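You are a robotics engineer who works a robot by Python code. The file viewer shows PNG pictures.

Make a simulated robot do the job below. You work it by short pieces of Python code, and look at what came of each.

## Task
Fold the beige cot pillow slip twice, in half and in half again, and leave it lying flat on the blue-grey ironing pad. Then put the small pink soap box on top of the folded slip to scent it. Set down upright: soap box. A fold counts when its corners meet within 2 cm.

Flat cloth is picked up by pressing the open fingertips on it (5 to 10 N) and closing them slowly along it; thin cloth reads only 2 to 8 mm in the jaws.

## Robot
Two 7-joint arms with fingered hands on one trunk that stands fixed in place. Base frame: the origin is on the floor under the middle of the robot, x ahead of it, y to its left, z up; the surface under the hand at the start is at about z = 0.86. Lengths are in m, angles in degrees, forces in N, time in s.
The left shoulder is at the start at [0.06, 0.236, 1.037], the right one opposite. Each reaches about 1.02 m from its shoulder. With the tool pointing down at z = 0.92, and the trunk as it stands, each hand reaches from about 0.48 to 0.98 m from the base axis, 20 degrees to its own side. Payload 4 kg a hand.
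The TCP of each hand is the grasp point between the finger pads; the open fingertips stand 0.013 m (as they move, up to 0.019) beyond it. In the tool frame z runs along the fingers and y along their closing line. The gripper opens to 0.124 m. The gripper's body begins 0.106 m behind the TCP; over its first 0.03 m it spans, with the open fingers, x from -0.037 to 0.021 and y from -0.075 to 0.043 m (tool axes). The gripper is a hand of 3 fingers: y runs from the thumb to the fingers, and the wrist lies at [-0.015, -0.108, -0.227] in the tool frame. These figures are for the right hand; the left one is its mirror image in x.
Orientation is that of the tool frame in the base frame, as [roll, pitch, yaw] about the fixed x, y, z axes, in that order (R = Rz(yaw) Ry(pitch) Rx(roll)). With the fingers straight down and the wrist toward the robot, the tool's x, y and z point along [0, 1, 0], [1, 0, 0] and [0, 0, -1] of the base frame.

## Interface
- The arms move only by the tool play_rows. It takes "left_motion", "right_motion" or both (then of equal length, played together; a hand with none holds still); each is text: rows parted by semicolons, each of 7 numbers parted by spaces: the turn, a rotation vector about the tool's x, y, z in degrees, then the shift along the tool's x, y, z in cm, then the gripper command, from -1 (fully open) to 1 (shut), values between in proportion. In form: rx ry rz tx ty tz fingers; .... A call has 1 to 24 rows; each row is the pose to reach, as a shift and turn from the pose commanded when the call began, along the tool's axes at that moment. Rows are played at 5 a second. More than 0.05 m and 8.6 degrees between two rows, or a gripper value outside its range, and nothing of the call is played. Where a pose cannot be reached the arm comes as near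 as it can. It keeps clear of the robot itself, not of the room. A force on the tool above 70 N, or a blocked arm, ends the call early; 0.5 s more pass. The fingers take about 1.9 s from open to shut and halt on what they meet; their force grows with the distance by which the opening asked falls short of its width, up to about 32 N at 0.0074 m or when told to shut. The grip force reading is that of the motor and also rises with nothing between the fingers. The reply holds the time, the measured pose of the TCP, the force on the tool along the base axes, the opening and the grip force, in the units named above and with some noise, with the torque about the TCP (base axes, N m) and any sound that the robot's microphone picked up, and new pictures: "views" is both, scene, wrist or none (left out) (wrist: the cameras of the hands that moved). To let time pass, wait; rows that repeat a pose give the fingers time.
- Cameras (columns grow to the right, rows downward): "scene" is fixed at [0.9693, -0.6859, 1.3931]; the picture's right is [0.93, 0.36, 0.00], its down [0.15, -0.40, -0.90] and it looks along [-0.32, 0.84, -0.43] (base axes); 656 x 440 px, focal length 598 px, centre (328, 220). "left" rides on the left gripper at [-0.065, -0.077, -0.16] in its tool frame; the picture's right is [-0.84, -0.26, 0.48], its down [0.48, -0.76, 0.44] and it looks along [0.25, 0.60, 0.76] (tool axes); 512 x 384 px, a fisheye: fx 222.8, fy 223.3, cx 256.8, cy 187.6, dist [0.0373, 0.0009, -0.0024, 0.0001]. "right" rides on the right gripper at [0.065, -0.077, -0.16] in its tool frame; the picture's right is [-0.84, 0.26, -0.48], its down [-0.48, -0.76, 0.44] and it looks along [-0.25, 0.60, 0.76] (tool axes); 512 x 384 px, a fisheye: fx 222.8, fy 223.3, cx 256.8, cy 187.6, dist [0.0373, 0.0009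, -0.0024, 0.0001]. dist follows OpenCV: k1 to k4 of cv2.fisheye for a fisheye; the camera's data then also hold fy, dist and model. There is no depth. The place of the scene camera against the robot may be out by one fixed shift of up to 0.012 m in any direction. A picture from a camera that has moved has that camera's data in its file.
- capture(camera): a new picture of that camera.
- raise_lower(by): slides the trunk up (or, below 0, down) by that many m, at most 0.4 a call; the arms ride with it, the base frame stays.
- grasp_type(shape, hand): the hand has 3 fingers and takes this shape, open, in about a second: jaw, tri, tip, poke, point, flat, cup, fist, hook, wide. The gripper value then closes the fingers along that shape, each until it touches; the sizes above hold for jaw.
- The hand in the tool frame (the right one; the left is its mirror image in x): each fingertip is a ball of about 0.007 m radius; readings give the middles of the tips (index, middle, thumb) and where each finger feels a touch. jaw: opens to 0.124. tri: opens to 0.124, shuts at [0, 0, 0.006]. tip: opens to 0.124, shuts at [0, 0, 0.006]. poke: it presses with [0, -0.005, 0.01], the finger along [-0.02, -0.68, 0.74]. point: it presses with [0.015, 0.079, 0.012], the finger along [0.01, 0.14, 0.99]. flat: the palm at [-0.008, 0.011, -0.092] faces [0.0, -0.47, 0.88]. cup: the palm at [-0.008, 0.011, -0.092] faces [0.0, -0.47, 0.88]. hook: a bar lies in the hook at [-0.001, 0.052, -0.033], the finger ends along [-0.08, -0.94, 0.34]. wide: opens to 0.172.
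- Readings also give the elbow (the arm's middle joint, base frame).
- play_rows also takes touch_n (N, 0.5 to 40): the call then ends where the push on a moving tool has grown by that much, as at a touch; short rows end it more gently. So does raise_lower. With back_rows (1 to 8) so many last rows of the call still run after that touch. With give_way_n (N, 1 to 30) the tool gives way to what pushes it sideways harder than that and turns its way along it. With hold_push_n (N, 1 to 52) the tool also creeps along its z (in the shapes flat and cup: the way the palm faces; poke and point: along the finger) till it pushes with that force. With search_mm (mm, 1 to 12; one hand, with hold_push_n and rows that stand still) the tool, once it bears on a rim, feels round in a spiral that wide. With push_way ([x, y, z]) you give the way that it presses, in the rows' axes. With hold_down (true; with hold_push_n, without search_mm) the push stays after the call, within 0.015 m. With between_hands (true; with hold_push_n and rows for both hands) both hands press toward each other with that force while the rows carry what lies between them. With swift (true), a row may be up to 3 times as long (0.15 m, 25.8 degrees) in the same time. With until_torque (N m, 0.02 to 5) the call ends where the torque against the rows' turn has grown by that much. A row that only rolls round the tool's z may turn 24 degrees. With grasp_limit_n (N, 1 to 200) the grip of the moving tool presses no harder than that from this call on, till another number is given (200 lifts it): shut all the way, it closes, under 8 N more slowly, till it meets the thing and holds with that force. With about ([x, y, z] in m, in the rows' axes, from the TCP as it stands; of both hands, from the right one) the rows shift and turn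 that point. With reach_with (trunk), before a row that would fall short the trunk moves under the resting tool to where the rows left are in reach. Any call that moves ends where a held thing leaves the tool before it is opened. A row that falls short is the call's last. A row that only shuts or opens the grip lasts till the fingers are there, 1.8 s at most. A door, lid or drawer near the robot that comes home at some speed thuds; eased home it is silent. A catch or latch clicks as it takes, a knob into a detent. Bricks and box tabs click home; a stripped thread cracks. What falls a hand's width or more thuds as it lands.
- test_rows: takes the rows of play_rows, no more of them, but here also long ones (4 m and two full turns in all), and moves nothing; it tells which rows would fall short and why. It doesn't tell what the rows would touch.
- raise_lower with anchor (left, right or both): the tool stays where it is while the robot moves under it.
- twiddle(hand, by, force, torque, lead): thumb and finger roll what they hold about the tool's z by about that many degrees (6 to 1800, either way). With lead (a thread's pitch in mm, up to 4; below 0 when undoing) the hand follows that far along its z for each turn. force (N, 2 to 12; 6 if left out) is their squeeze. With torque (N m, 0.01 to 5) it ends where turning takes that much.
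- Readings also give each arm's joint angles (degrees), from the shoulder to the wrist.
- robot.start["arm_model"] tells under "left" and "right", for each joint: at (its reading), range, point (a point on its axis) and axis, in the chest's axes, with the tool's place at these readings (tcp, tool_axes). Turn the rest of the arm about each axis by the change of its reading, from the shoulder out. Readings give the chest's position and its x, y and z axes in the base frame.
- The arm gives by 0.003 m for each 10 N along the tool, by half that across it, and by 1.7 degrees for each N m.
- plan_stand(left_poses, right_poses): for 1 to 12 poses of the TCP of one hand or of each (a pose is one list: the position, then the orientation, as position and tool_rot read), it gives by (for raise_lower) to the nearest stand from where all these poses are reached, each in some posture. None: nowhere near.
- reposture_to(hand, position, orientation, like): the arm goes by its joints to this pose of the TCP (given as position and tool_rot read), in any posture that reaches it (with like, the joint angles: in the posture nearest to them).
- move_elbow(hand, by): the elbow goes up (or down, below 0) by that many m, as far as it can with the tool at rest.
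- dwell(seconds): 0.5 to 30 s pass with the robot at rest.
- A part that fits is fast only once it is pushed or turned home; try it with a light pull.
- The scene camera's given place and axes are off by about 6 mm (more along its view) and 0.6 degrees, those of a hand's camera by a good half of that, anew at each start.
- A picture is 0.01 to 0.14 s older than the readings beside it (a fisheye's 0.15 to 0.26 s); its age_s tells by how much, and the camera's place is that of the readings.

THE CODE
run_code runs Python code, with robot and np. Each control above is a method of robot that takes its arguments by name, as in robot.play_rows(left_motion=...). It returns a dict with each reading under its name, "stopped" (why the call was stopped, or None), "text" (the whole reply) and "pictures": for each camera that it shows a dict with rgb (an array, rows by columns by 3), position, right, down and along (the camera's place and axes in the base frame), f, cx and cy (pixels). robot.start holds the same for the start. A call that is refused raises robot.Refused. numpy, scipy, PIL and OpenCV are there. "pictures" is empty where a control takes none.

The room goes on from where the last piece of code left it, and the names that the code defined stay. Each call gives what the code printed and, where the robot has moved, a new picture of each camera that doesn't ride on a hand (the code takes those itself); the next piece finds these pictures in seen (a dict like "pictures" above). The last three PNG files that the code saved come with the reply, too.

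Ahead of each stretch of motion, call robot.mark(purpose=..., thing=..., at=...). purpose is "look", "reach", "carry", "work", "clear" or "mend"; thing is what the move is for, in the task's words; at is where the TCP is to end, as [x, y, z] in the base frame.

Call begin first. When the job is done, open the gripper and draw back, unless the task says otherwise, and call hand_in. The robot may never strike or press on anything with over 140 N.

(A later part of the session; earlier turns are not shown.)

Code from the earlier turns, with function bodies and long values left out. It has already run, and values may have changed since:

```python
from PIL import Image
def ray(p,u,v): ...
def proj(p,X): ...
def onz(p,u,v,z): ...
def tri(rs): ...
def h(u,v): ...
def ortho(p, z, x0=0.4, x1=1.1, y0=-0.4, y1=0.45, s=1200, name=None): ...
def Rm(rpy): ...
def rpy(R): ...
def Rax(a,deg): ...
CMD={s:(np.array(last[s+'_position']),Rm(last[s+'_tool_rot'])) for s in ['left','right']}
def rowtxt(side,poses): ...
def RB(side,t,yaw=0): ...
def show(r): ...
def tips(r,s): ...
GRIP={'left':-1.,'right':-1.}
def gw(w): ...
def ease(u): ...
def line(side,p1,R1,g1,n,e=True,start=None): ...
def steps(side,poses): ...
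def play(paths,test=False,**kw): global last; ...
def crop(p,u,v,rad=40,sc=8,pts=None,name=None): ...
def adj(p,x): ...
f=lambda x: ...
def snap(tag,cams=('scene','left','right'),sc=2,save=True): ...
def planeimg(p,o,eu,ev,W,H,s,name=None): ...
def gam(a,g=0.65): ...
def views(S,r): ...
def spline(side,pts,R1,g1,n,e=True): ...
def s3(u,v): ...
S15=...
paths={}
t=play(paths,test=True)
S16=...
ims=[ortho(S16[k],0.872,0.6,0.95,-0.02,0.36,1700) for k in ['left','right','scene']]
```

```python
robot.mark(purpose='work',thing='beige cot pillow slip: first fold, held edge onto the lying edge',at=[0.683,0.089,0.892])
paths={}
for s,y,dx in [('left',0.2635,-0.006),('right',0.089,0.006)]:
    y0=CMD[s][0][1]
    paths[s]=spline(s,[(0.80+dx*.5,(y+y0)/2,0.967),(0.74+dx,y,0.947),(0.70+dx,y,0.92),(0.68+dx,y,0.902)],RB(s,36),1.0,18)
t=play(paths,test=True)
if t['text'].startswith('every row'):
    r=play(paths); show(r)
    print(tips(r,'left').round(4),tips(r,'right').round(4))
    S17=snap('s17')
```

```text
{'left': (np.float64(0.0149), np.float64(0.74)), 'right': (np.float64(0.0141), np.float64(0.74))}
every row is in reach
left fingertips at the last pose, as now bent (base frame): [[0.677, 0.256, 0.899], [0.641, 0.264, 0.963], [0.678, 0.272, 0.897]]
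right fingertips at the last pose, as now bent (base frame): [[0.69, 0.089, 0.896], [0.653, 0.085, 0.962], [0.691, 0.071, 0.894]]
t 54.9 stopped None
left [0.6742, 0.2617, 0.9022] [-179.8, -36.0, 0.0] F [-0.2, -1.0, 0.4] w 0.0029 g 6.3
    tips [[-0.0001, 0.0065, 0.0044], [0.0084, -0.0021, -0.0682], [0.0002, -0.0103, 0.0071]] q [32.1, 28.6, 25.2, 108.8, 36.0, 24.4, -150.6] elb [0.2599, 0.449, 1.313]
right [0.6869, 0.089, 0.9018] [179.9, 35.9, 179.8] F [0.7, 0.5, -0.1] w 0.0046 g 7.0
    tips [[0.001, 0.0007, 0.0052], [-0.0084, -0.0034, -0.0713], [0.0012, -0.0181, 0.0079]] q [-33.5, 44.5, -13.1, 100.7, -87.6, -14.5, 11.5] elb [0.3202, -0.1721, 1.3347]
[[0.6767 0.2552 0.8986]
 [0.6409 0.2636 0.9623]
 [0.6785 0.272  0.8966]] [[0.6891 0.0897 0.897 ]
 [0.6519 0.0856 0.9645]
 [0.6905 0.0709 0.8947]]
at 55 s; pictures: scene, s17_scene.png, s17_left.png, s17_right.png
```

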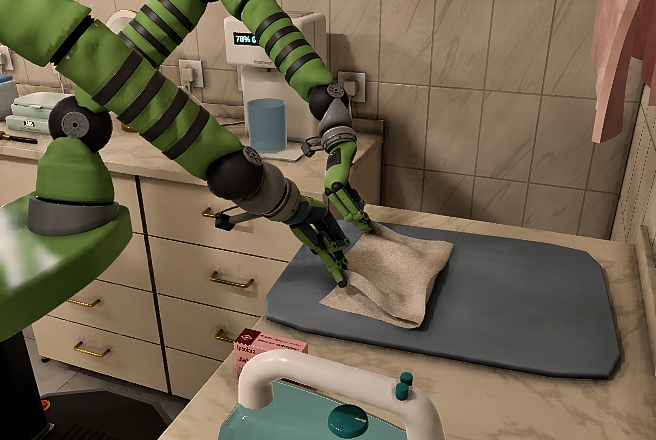

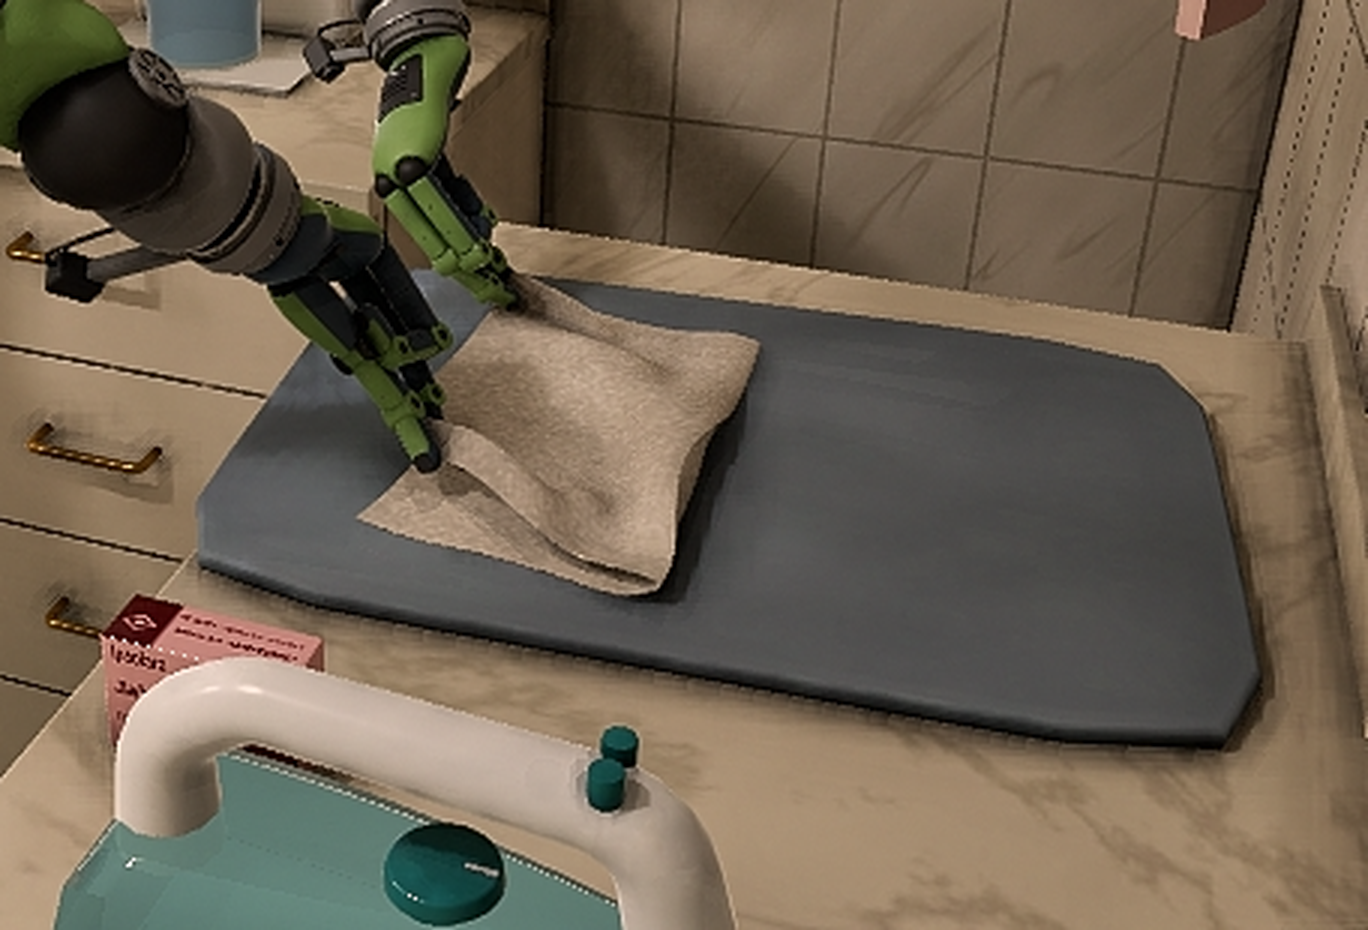

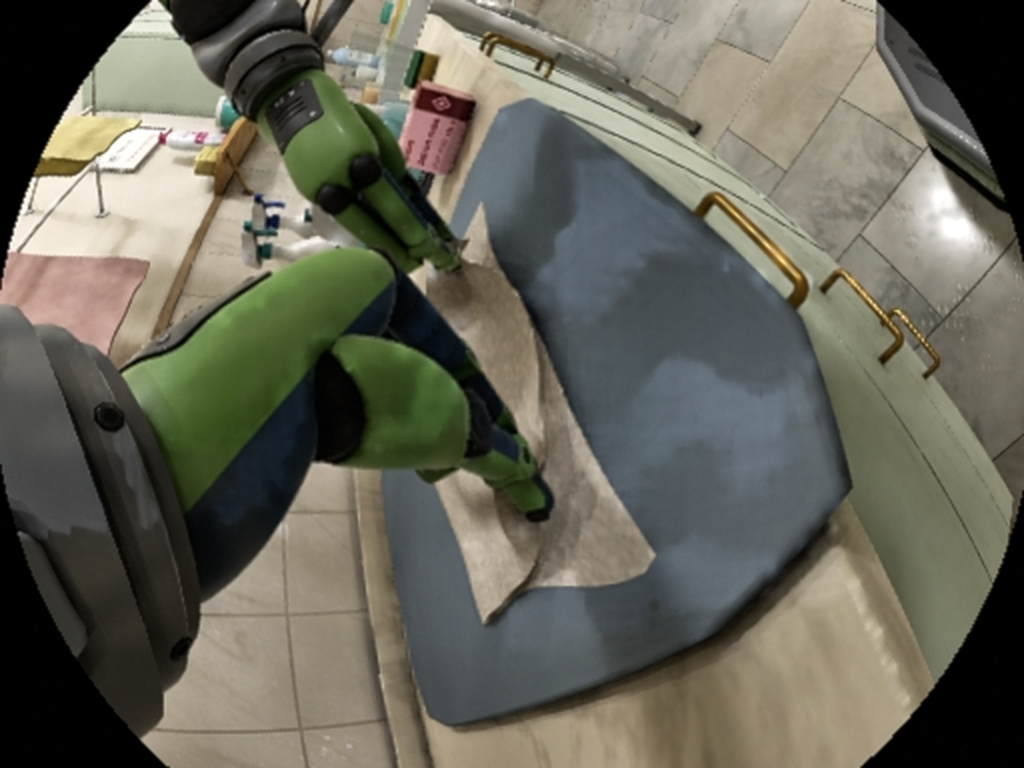

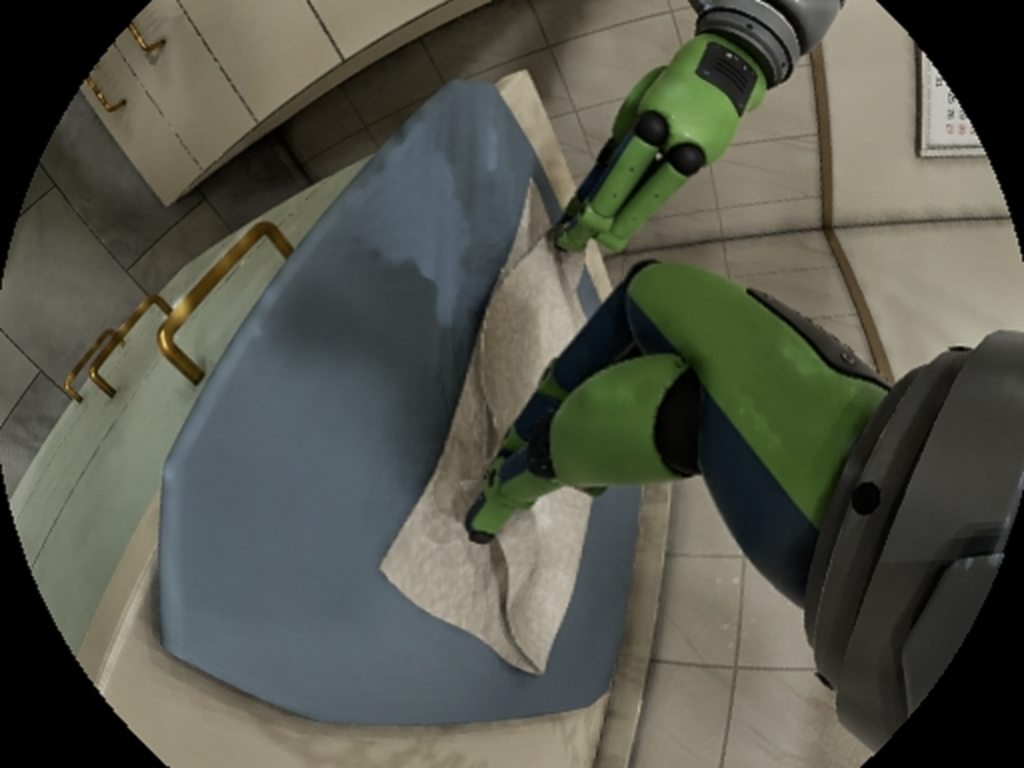

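```python
TP=np.vstack([tips(r,'left'),tips(r,'right')])
Image.fromarray(gam(crop(S17['scene'],385,272,72,7,TP),0.8)).save('b.png')
a=gam(crop(S17['left'],275,205,115,4,TP));b=gam(crop(S17['right'],245,220,125,4,TP))[:920]
Image.fromarray(np.hstack([a,b])).save('c.png')
ims=[ortho(S17[k],0.876,0.6,0.90,-0.02,0.36,1700) for k in ['left','right','scene']]
Image.fromarray(gam(np.hstack(ims),0.8)).save('a.png')
```

```text
at 55 s; pictures: b.png, c.png, a.png
```

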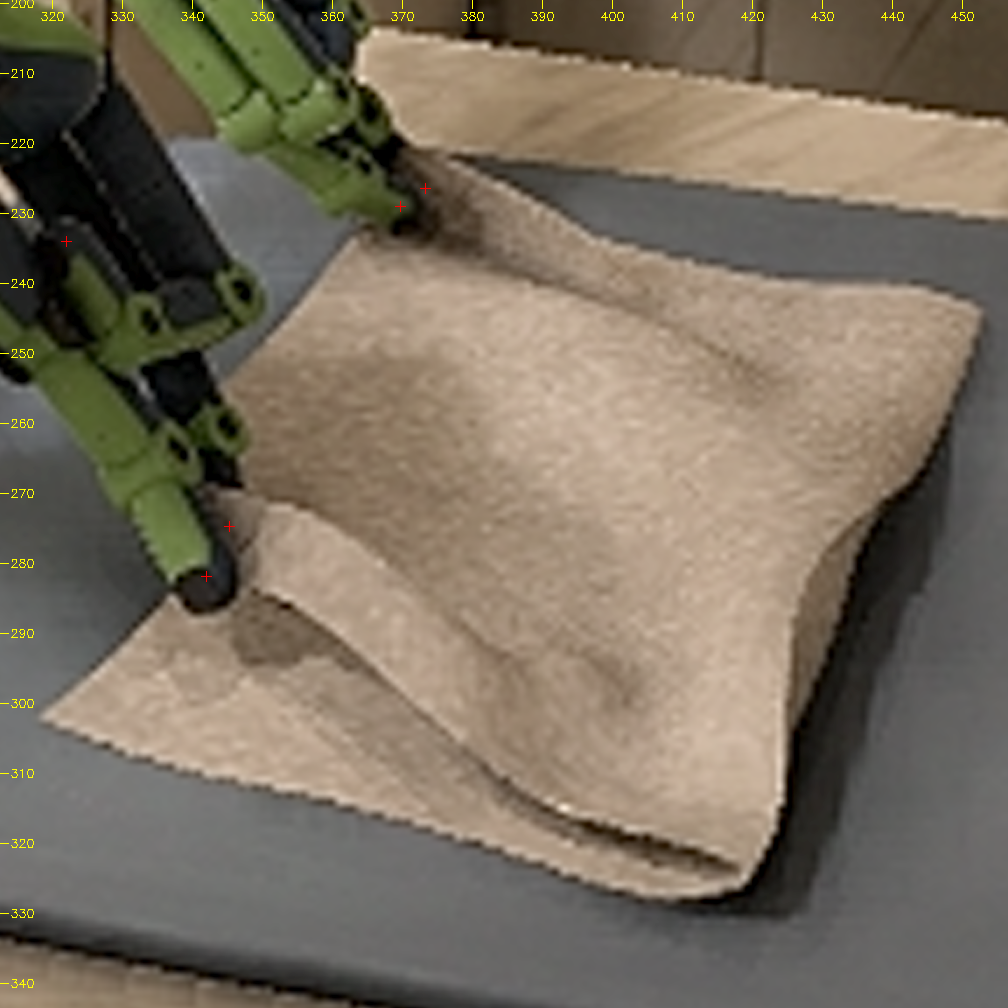

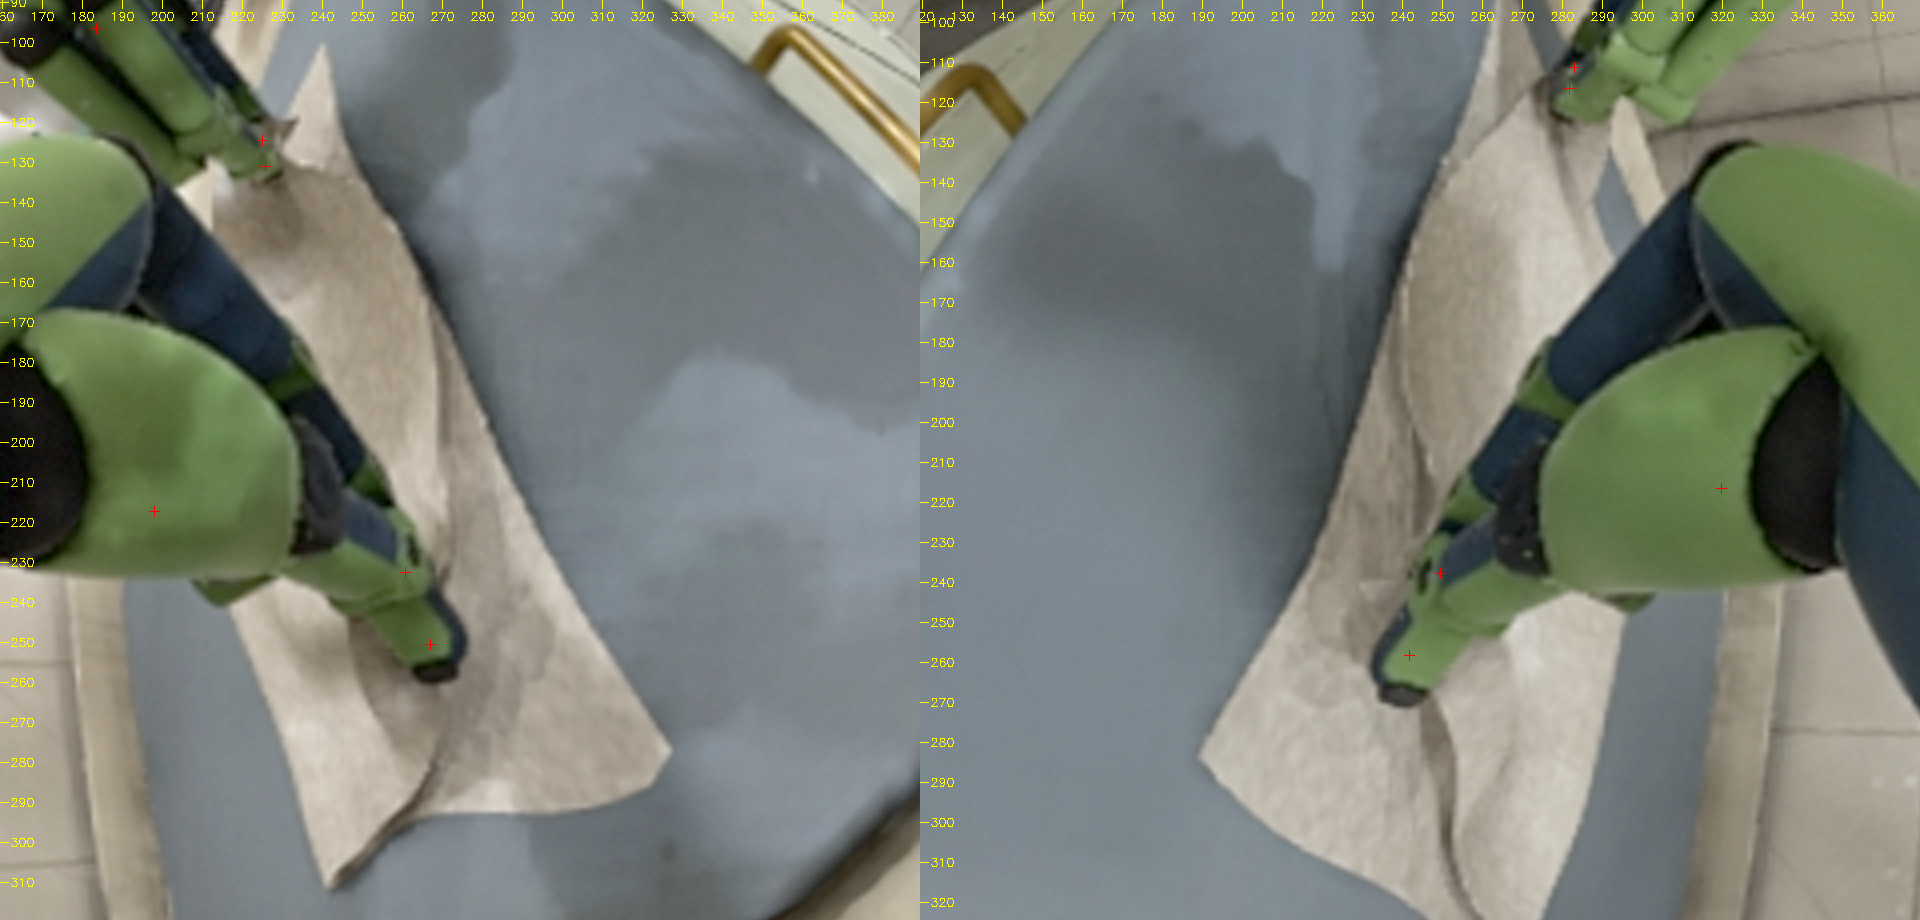

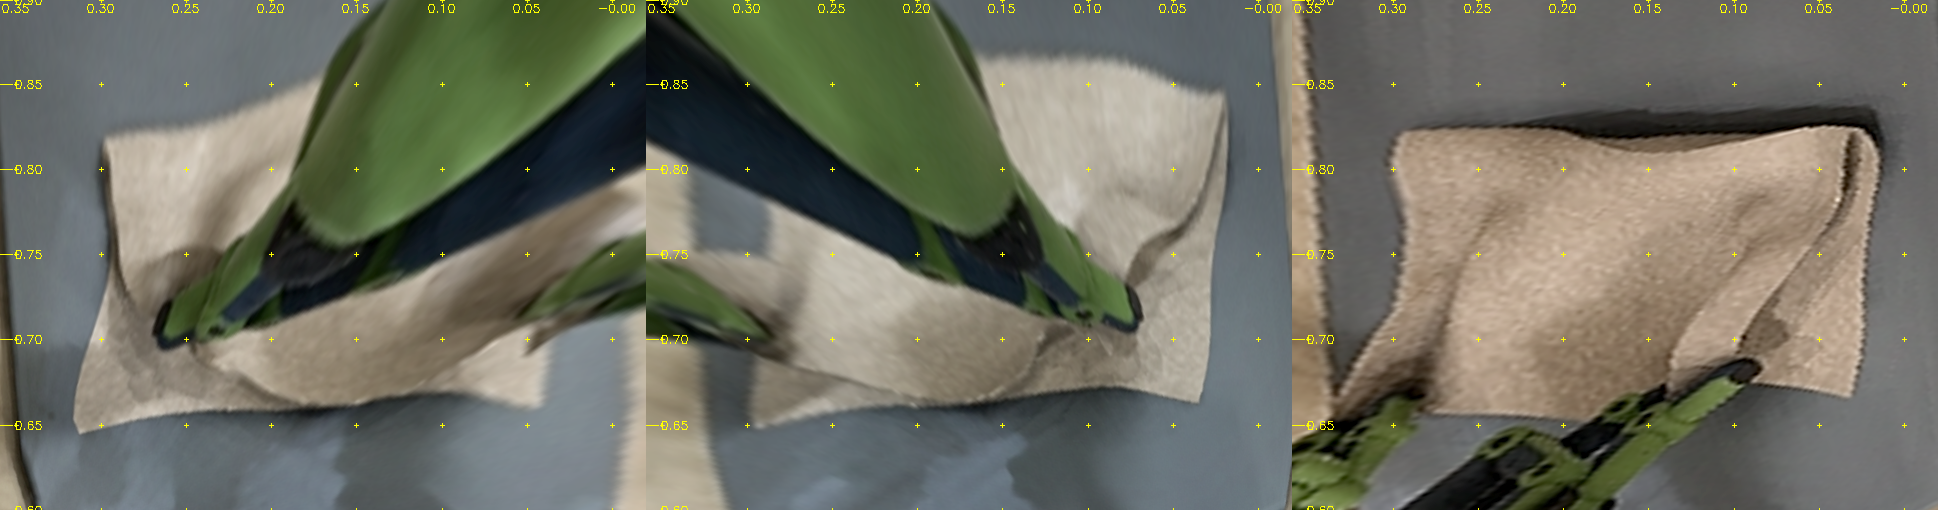

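```python
paths={}
for s,sg,dx in [('left',1,-0.013),('right',-1,-0.009)]:
    p0,R0=CMD[s]
    p1=p0+np.array([dx,sg*0.005,-0.004]); R1=RB(s,38)
    ps=line(s,p1,R1,1.0,5)
    for k in range(1,6):
        w=0.06*k/5
        ps.append((p1+np.array([0,sg*(w/2-0.002)*0.8,0.001*k]),R1,gw(w)))
    paths[s]=ps
r=play(paths); show(r)
print(tips(r,'left').round(4),tips(r,'right').round(4))
S18=snap('s18',save=False)
TP=np.vstack([tips(r,'left'),tips(r,'right')])
Image.fromarray(gam(crop(S18['scene'],385,272,72,7,TP),0.8)).save('b.png')
a=gam(crop(S18['left'],275,205,120,4,TP));b=gam(crop(S18['right'],245,215,120,4,TP))
Image.fromarray(np.hstack([a,b])).save('c.png')
```

```text
t 57.4 stopped None
left [0.6615, 0.2909, 0.9029] [-179.9, -38.0, 0.1] F [0.5, 0.7, 0.4] w 0.0586 g 0.1
    tips [[-0.0013, 0.0351, 0.0053], [0.0091, -0.0077, -0.0593], [-0.0007, -0.0369, 0.0066]] q [39.2, 27.3, 29.3, 111.1, 38.2, 24.7, -156.8] elb [0.2358, 0.4639, 1.3143]
right [0.6774, 0.0623, 0.9027] [179.8, 37.8, 179.8] F [-0.2, -0.2, 0.2] w 0.0595 g 0.0
    tips [[-0.0003, 0.0366, 0.0039], [-0.0093, -0.0093, -0.0582], [0.0009, -0.0364, 0.0066]] q [-33.1, 41.8, -14.6, 105.8, -75.3, -16.4, -3.4] elb [0.3098, -0.1866, 1.3416]
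[[0.6638 0.2558 0.8979]
 [0.6321 0.2984 0.9552]
 [0.6649 0.3278 0.8973]] [[0.6801 0.0989 0.8999]
 [0.6491 0.0529 0.9544]
 [0.6807 0.0259 0.8968]]
at 57 s; pictures: scene, b.png, c.png
```

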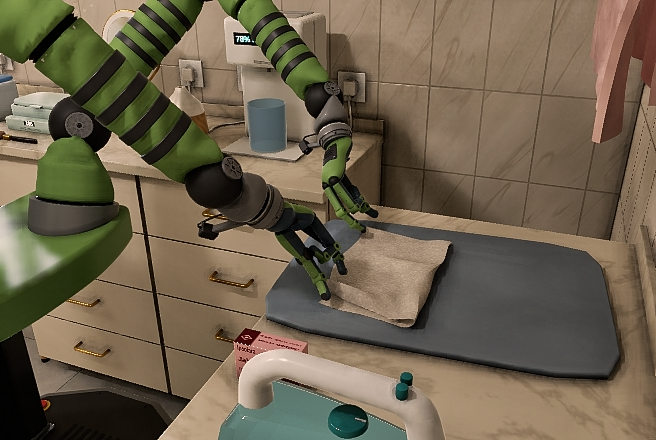

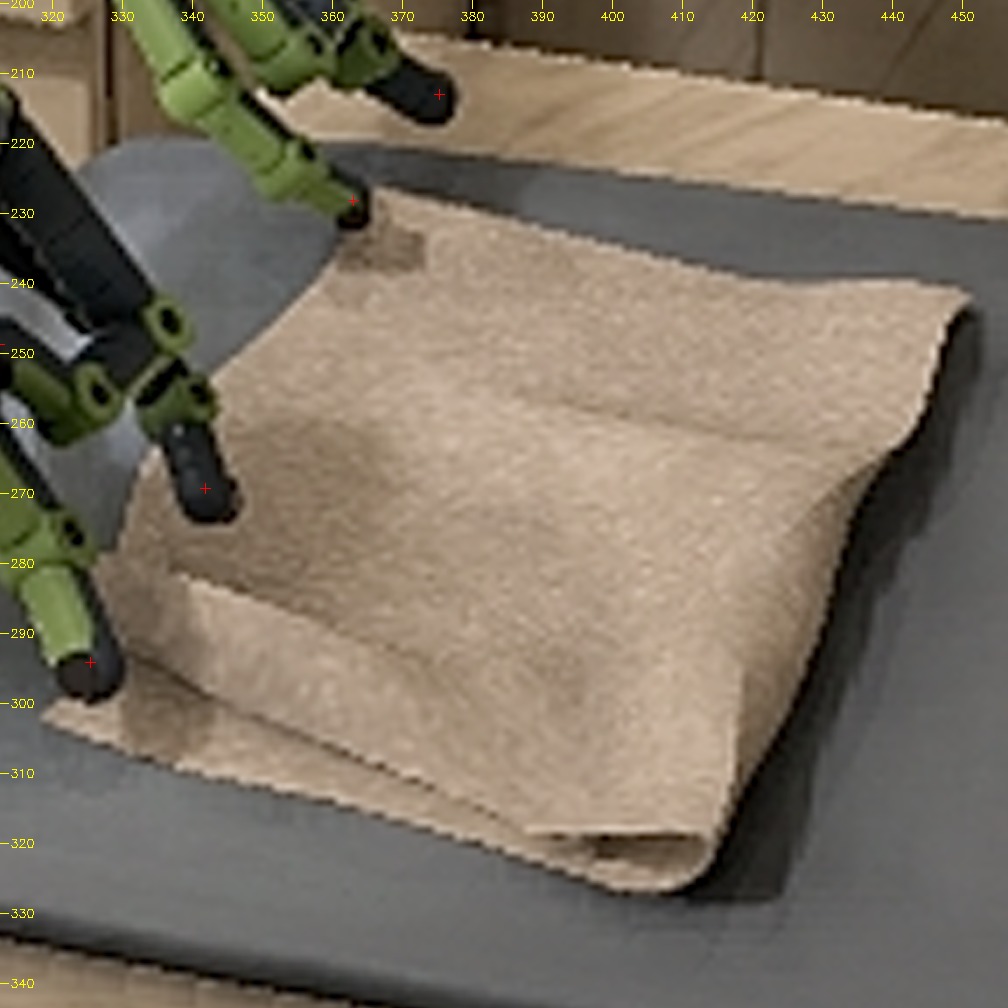

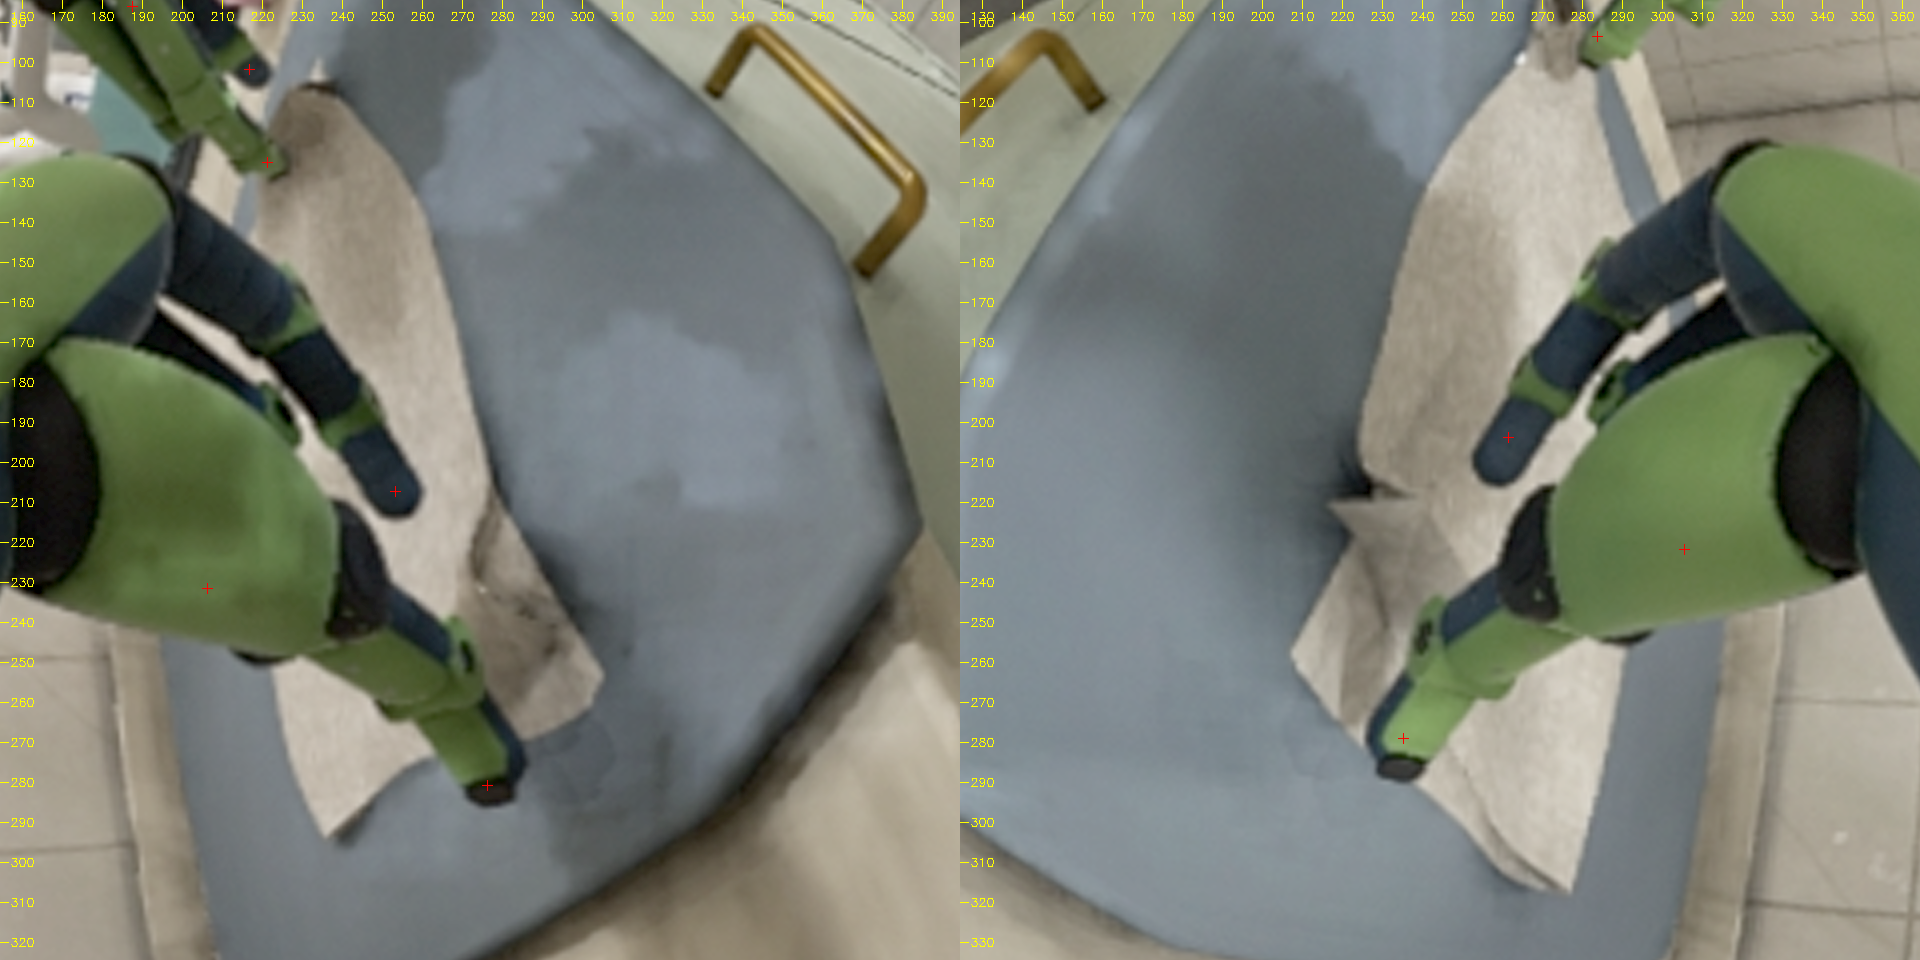

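```python
ims=[ortho(S18[k],0.877,0.6,0.86,-0.02,0.36,2400) for k in ['left','right','scene']]
Image.fromarray(gam(np.vstack(ims),0.8)).save('a.png')
def enh(a,lo=60,hi=230): return np.clip((a.astype(float)-lo)/(hi-lo)*255,0,255).astype(np.uint8)
a=enh(crop(S18['left'],280,245,45,10),30,200);b=enh(crop(S18['right'],235,245,45,10),30,200)
Image.fromarray(np.hstack([a,b])).save('b.png')
a=enh(crop(S18['scene'],385,240,35,12),60,200);b=enh(crop(S18['right'],272,100,35,12),30,200)
Image.fromarray(np.hstack([a,b])).save('c.png')
```

```text
at 57 s; pictures: a.png, b.png, c.png
```

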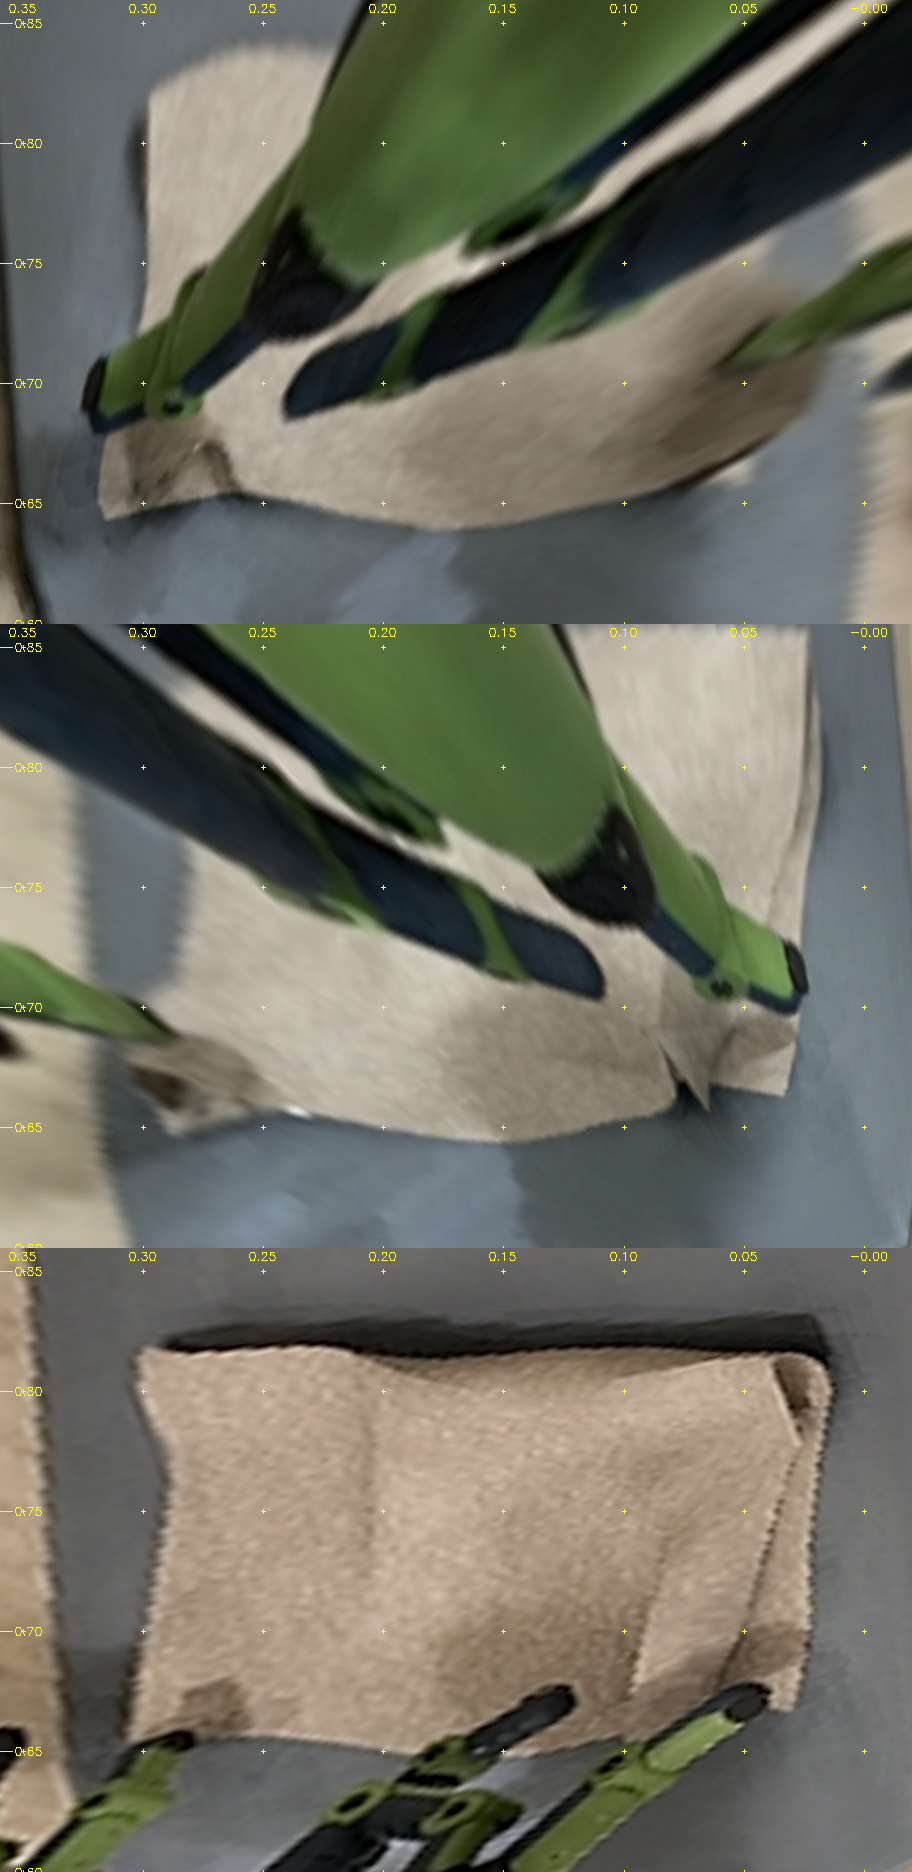

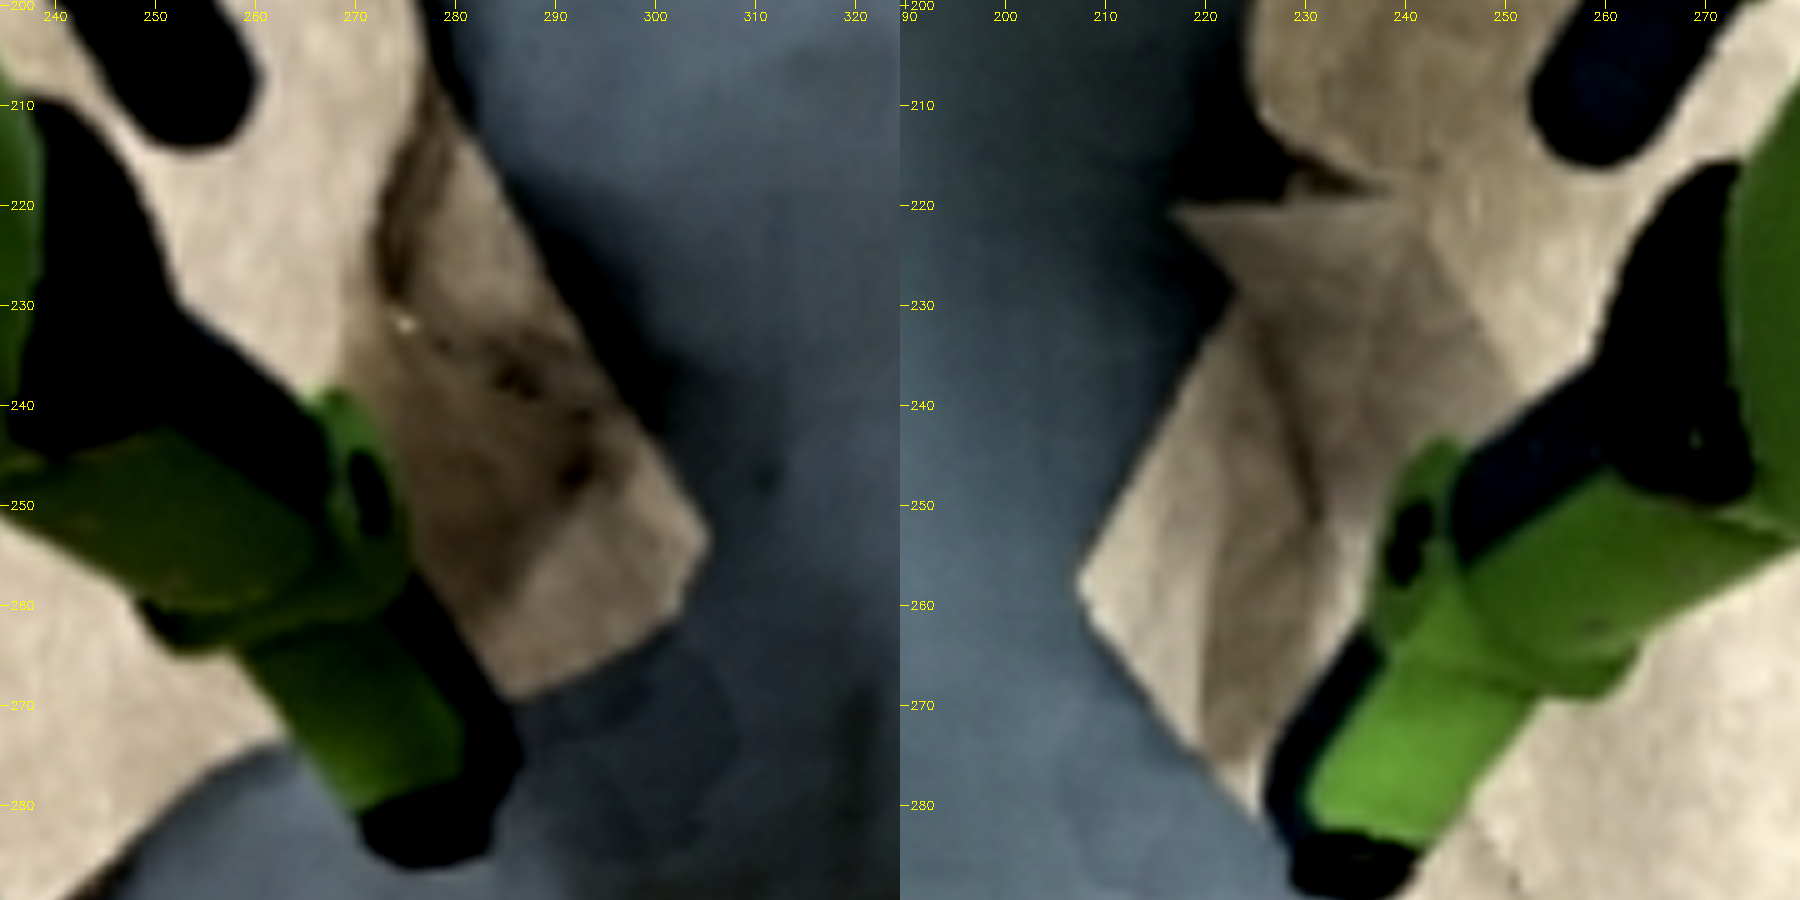

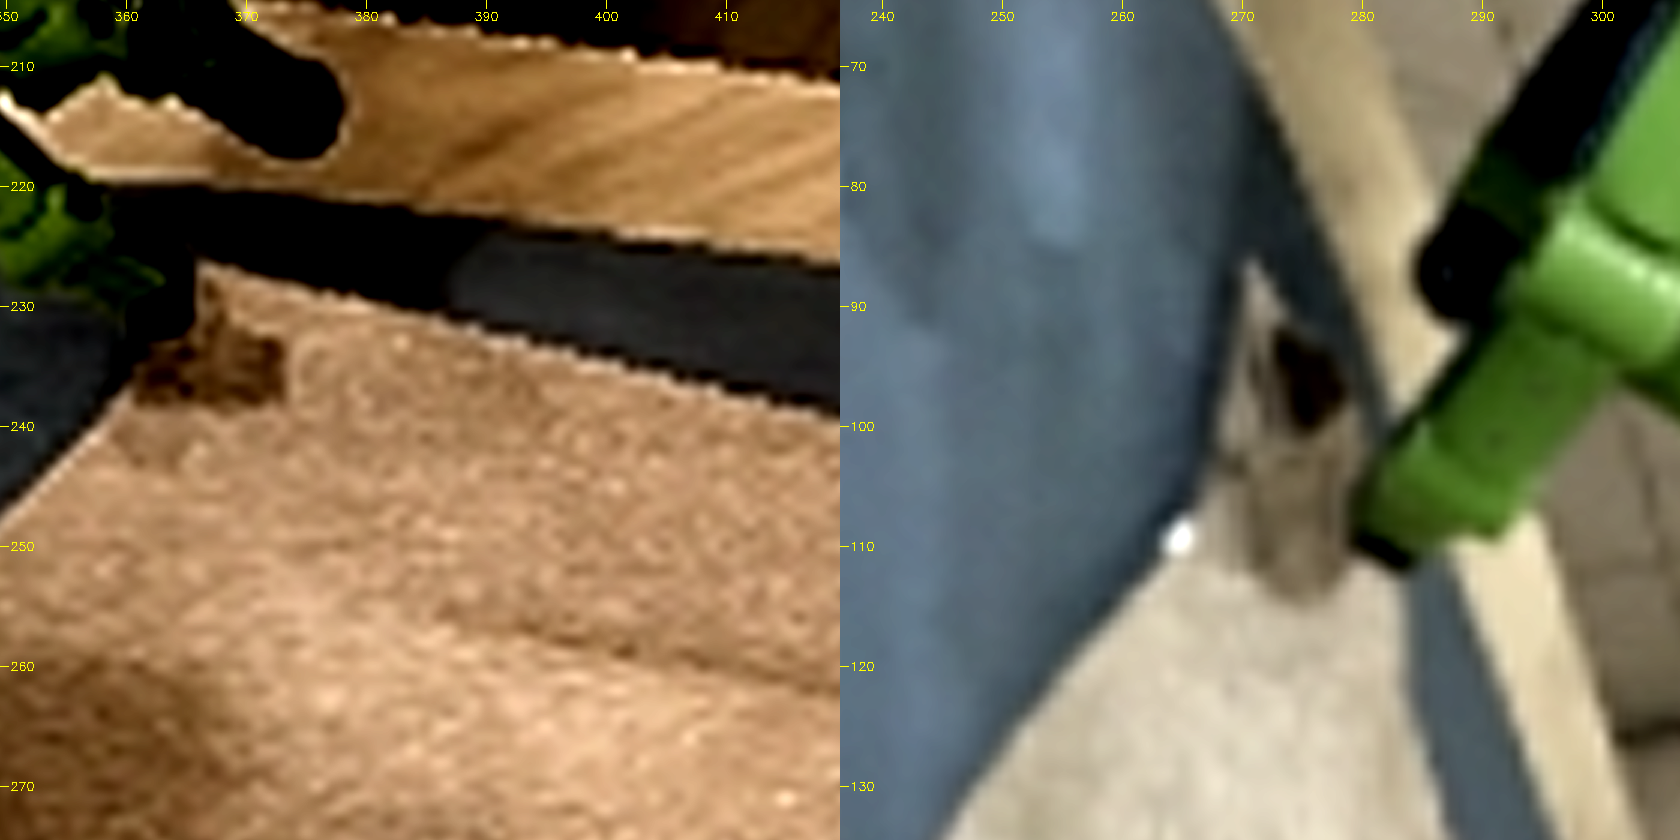

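```python
S=S18
print('R crest',tri([ray(S['right'],240,219.5),ray(S['left'],227,107.5)]))
print('R top corner',tri([ray(S['right'],216,220.5),ray(S['left'],239,107)]), onz(S['right'],216,220.5,0.875).round(4))
for uv in [(223,229),(231,251)]: print('R side edge',onz(S['right'],*uv,0.876).round(4))
for uv in [(332,293),(345,301),(365,310)]: print('R side edge scene',onz(S['scene'],*uv,0.876).round(4))
for uv in [(338,281),(355,287),(375,295)]: print('R crest scene',onz(S['scene'],*uv,0.89).round(4))
print('R low corner',onz(S['right'],207,258,0.872).round(4),onz(S['scene'],318.5,302,0.872).round(4))
print('L low corner',onz(S['left'],305.5,254,0.872).round(4),onz(S['scene'],365.5,226,0.872).round(4))
for uv in [(296,246),(285,259)]: print('L top corner/edge',onz(S['left'],*uv,0.875).round(4))
print('L crest',tri([ray(S['left'],272,229),ray(S['right'],272.5,102)]))
Image.fromarray(enh(crop(S['scene'],345,290,30,15),40,200)).save('a.png')
Image.fromarray(enh(crop(S['left'],232,112,25,18),30,200)).save('b.png')
```

```text
R crest (array([0.6647314 , 0.07176363, 0.89220432]), [np.float64(0.0009975131804568368), np.float64(0.0009975131804569324)])
R top corner (array([0.66165408, 0.06780387, 0.87195171]), [np.float64(0.0001871375060326844), np.float64(0.00018713750603243469)]) [0.6585 0.0658 0.875 ]
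R side edge [0.6701 0.0646 0.876 ]
R side edge [0.6925 0.0544 0.876 ]
R side edge scene [0.6769 0.063  0.876 ]
R side edge scene [0.7036 0.0488 0.876 ]
R side edge scene [0.7398 0.0365 0.876 ]
R crest scene [0.6811 0.0784 0.89  ]
R crest scene [0.712  0.0711 0.89  ]
R crest scene [0.7477 0.0602 0.89  ]
R low corner [0.669  0.0357 0.872 ] [0.6644 0.0375 0.872 ]
L low corner [0.6497 0.3141 0.872 ] [0.6494 0.3165 0.872 ]
L top corner/edge [0.6539 0.3039 0.875 ]
L top corner/edge [0.676 0.306 0.875]
L crest (array([0.66938355, 0.27576434, 0.87823708]), [np.float64(0.003352634496909578), np.float64(0.0033526344969098004)])
at 57 s; pictures: a.png, b.png
```

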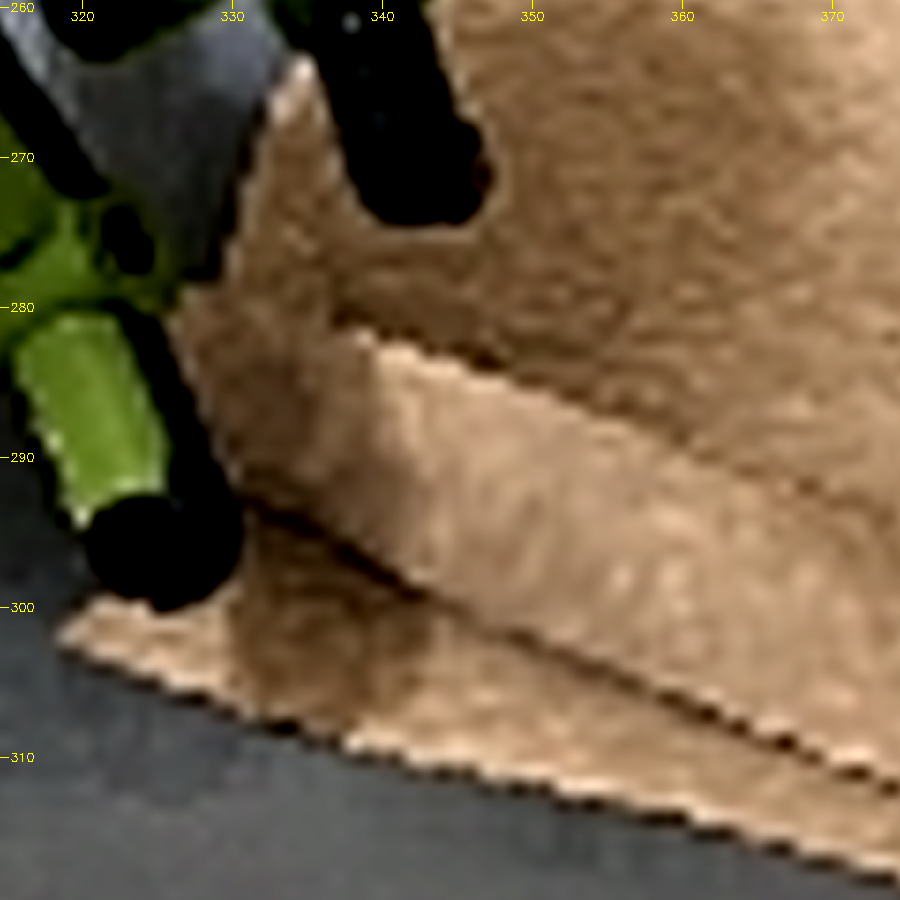

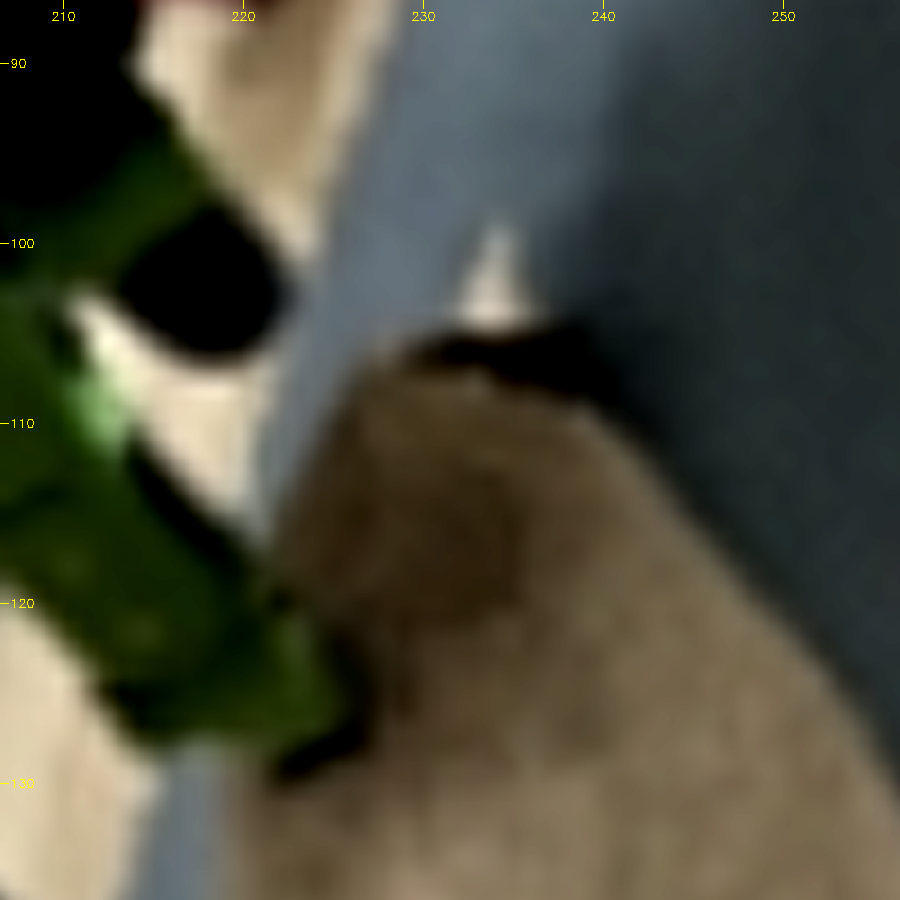

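```python
robot.mark(purpose='work',thing='beige cot pillow slip: smooth the upper corners out onto the lower ones',at=[0.697,0.072,0.892])
paths={}
tgt={'left':np.array([0.674,0.296,0.8815]),'right':np.array([0.700,0.057,0.8825])}
for s,sg in [('left',-1),('right',1)]:
    R1=Rax([1,0,0],sg*6)@RB(s,38)
    off=R1@np.array(r[s+'_fingertips'][2])
    p1=tgt[s]-off
    p0=CMD[s][0]
    mid=(p0+p1)/2; mid[2]=p1[2]+0.021
    ps=spline(s,[mid,p1+[0,0,0.012],p1+[0,0,0.003]],R1,GRIP[s],6,e=False)
    ps+=[(p1+[0,0,0.0012],R1,GRIP[s]),(p1,R1,GRIP[s]),(p1,R1,GRIP[s]),(p1,R1,GRIP[s])]
    paths[s]=ps
r=play(paths); print(r['text'])
print(tips(r,'left').round(4),tips(r,'right').round(4))
S19=snap('s19',save=False)
def views2(S,r):
    TP=np.vstack([tips(r,'left'),tips(r,'right')])
    Image.fromarray(gam(crop(S['scene'],385,272,72,7,TP),0.8)).save('b.png')
    a=gam(crop(S['left'],275,215,110,4,TP),0.8);b=gam(crop(S['right'],240,220,110,4,TP),0.8)
    Image.fromarray(np.hstack([a,b])).save('c.png')
views2(S19,r)
```

```text
time_s: 59.6
left_position: [0.6719, 0.2587, 0.8923]
left_tool_rot: [172.3, -37.9, 4.9]
left_contact_force: [0.6, -0.4, 0.4]
left_mean force: [0.5, 0.17, 0.2]
left_torque: [-0.01, 0.01, -0.01]
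left_width: 0.0607
left_grasp_force: 0.0
left_shape: tip
left_fingertips: [[0.0006, 0.0368, 0.0046], [0.0095, -0.0076, -0.0583], [-0.0016, -0.0374, 0.0071]]
left_joint angles: [45.6, 33.9, 39.1, 110.3, 36.3, 22.0, -154.8]
left_elbow: [0.2545, 0.4931, 1.2768]
right_position: [0.6976, 0.0909, 0.8911]
right_tool_rot: [172.2, 37.8, 175.2]
right_contact_force: [0.3, 0.7, 1.1]
right_mean force: [0.01, 0.26, 0.63]
right_torque: [0.01, 0.04, -0.03]
right_width: 0.0609
right_grasp_force: 0.0
right_shape: tip
right_fingertips: [[-0.0003, 0.0366, 0.0039], [-0.0093, -0.0093, -0.0582], [-0.0003, -0.0387, 0.0069]]
right_joint angles: [-31.9, 46.4, -14.1, 101.9, -67.2, -22.0, -8.2]
right_elbow: [0.3324, -0.1729, 1.3262]
left joints allow a turn about the tool's z of: [240.0, -150.0]
right joints allow a turn about the tool's z of: [360.0, 0.0]
trunk travel left (down, up): [-0.401, 0.189]
chest position: [0.0028, 0.0018, 1.0374]
chest axes: [[1.0, 0.0, -0.0022], [0.0, 1.0, -0.0011], [0.0022, 0.0011, 1.0]]
[[0.6753 0.2218 0.893 ]
 [0.6433 0.2716 0.9429]
 [0.6749 0.2952 0.8818]] [[0.7002 0.1276 0.8922]
 [0.669  0.0761 0.9414]
 [0.7021 0.053  0.8817]]
at 60 s; pictures: scene, b.png, c.png
```

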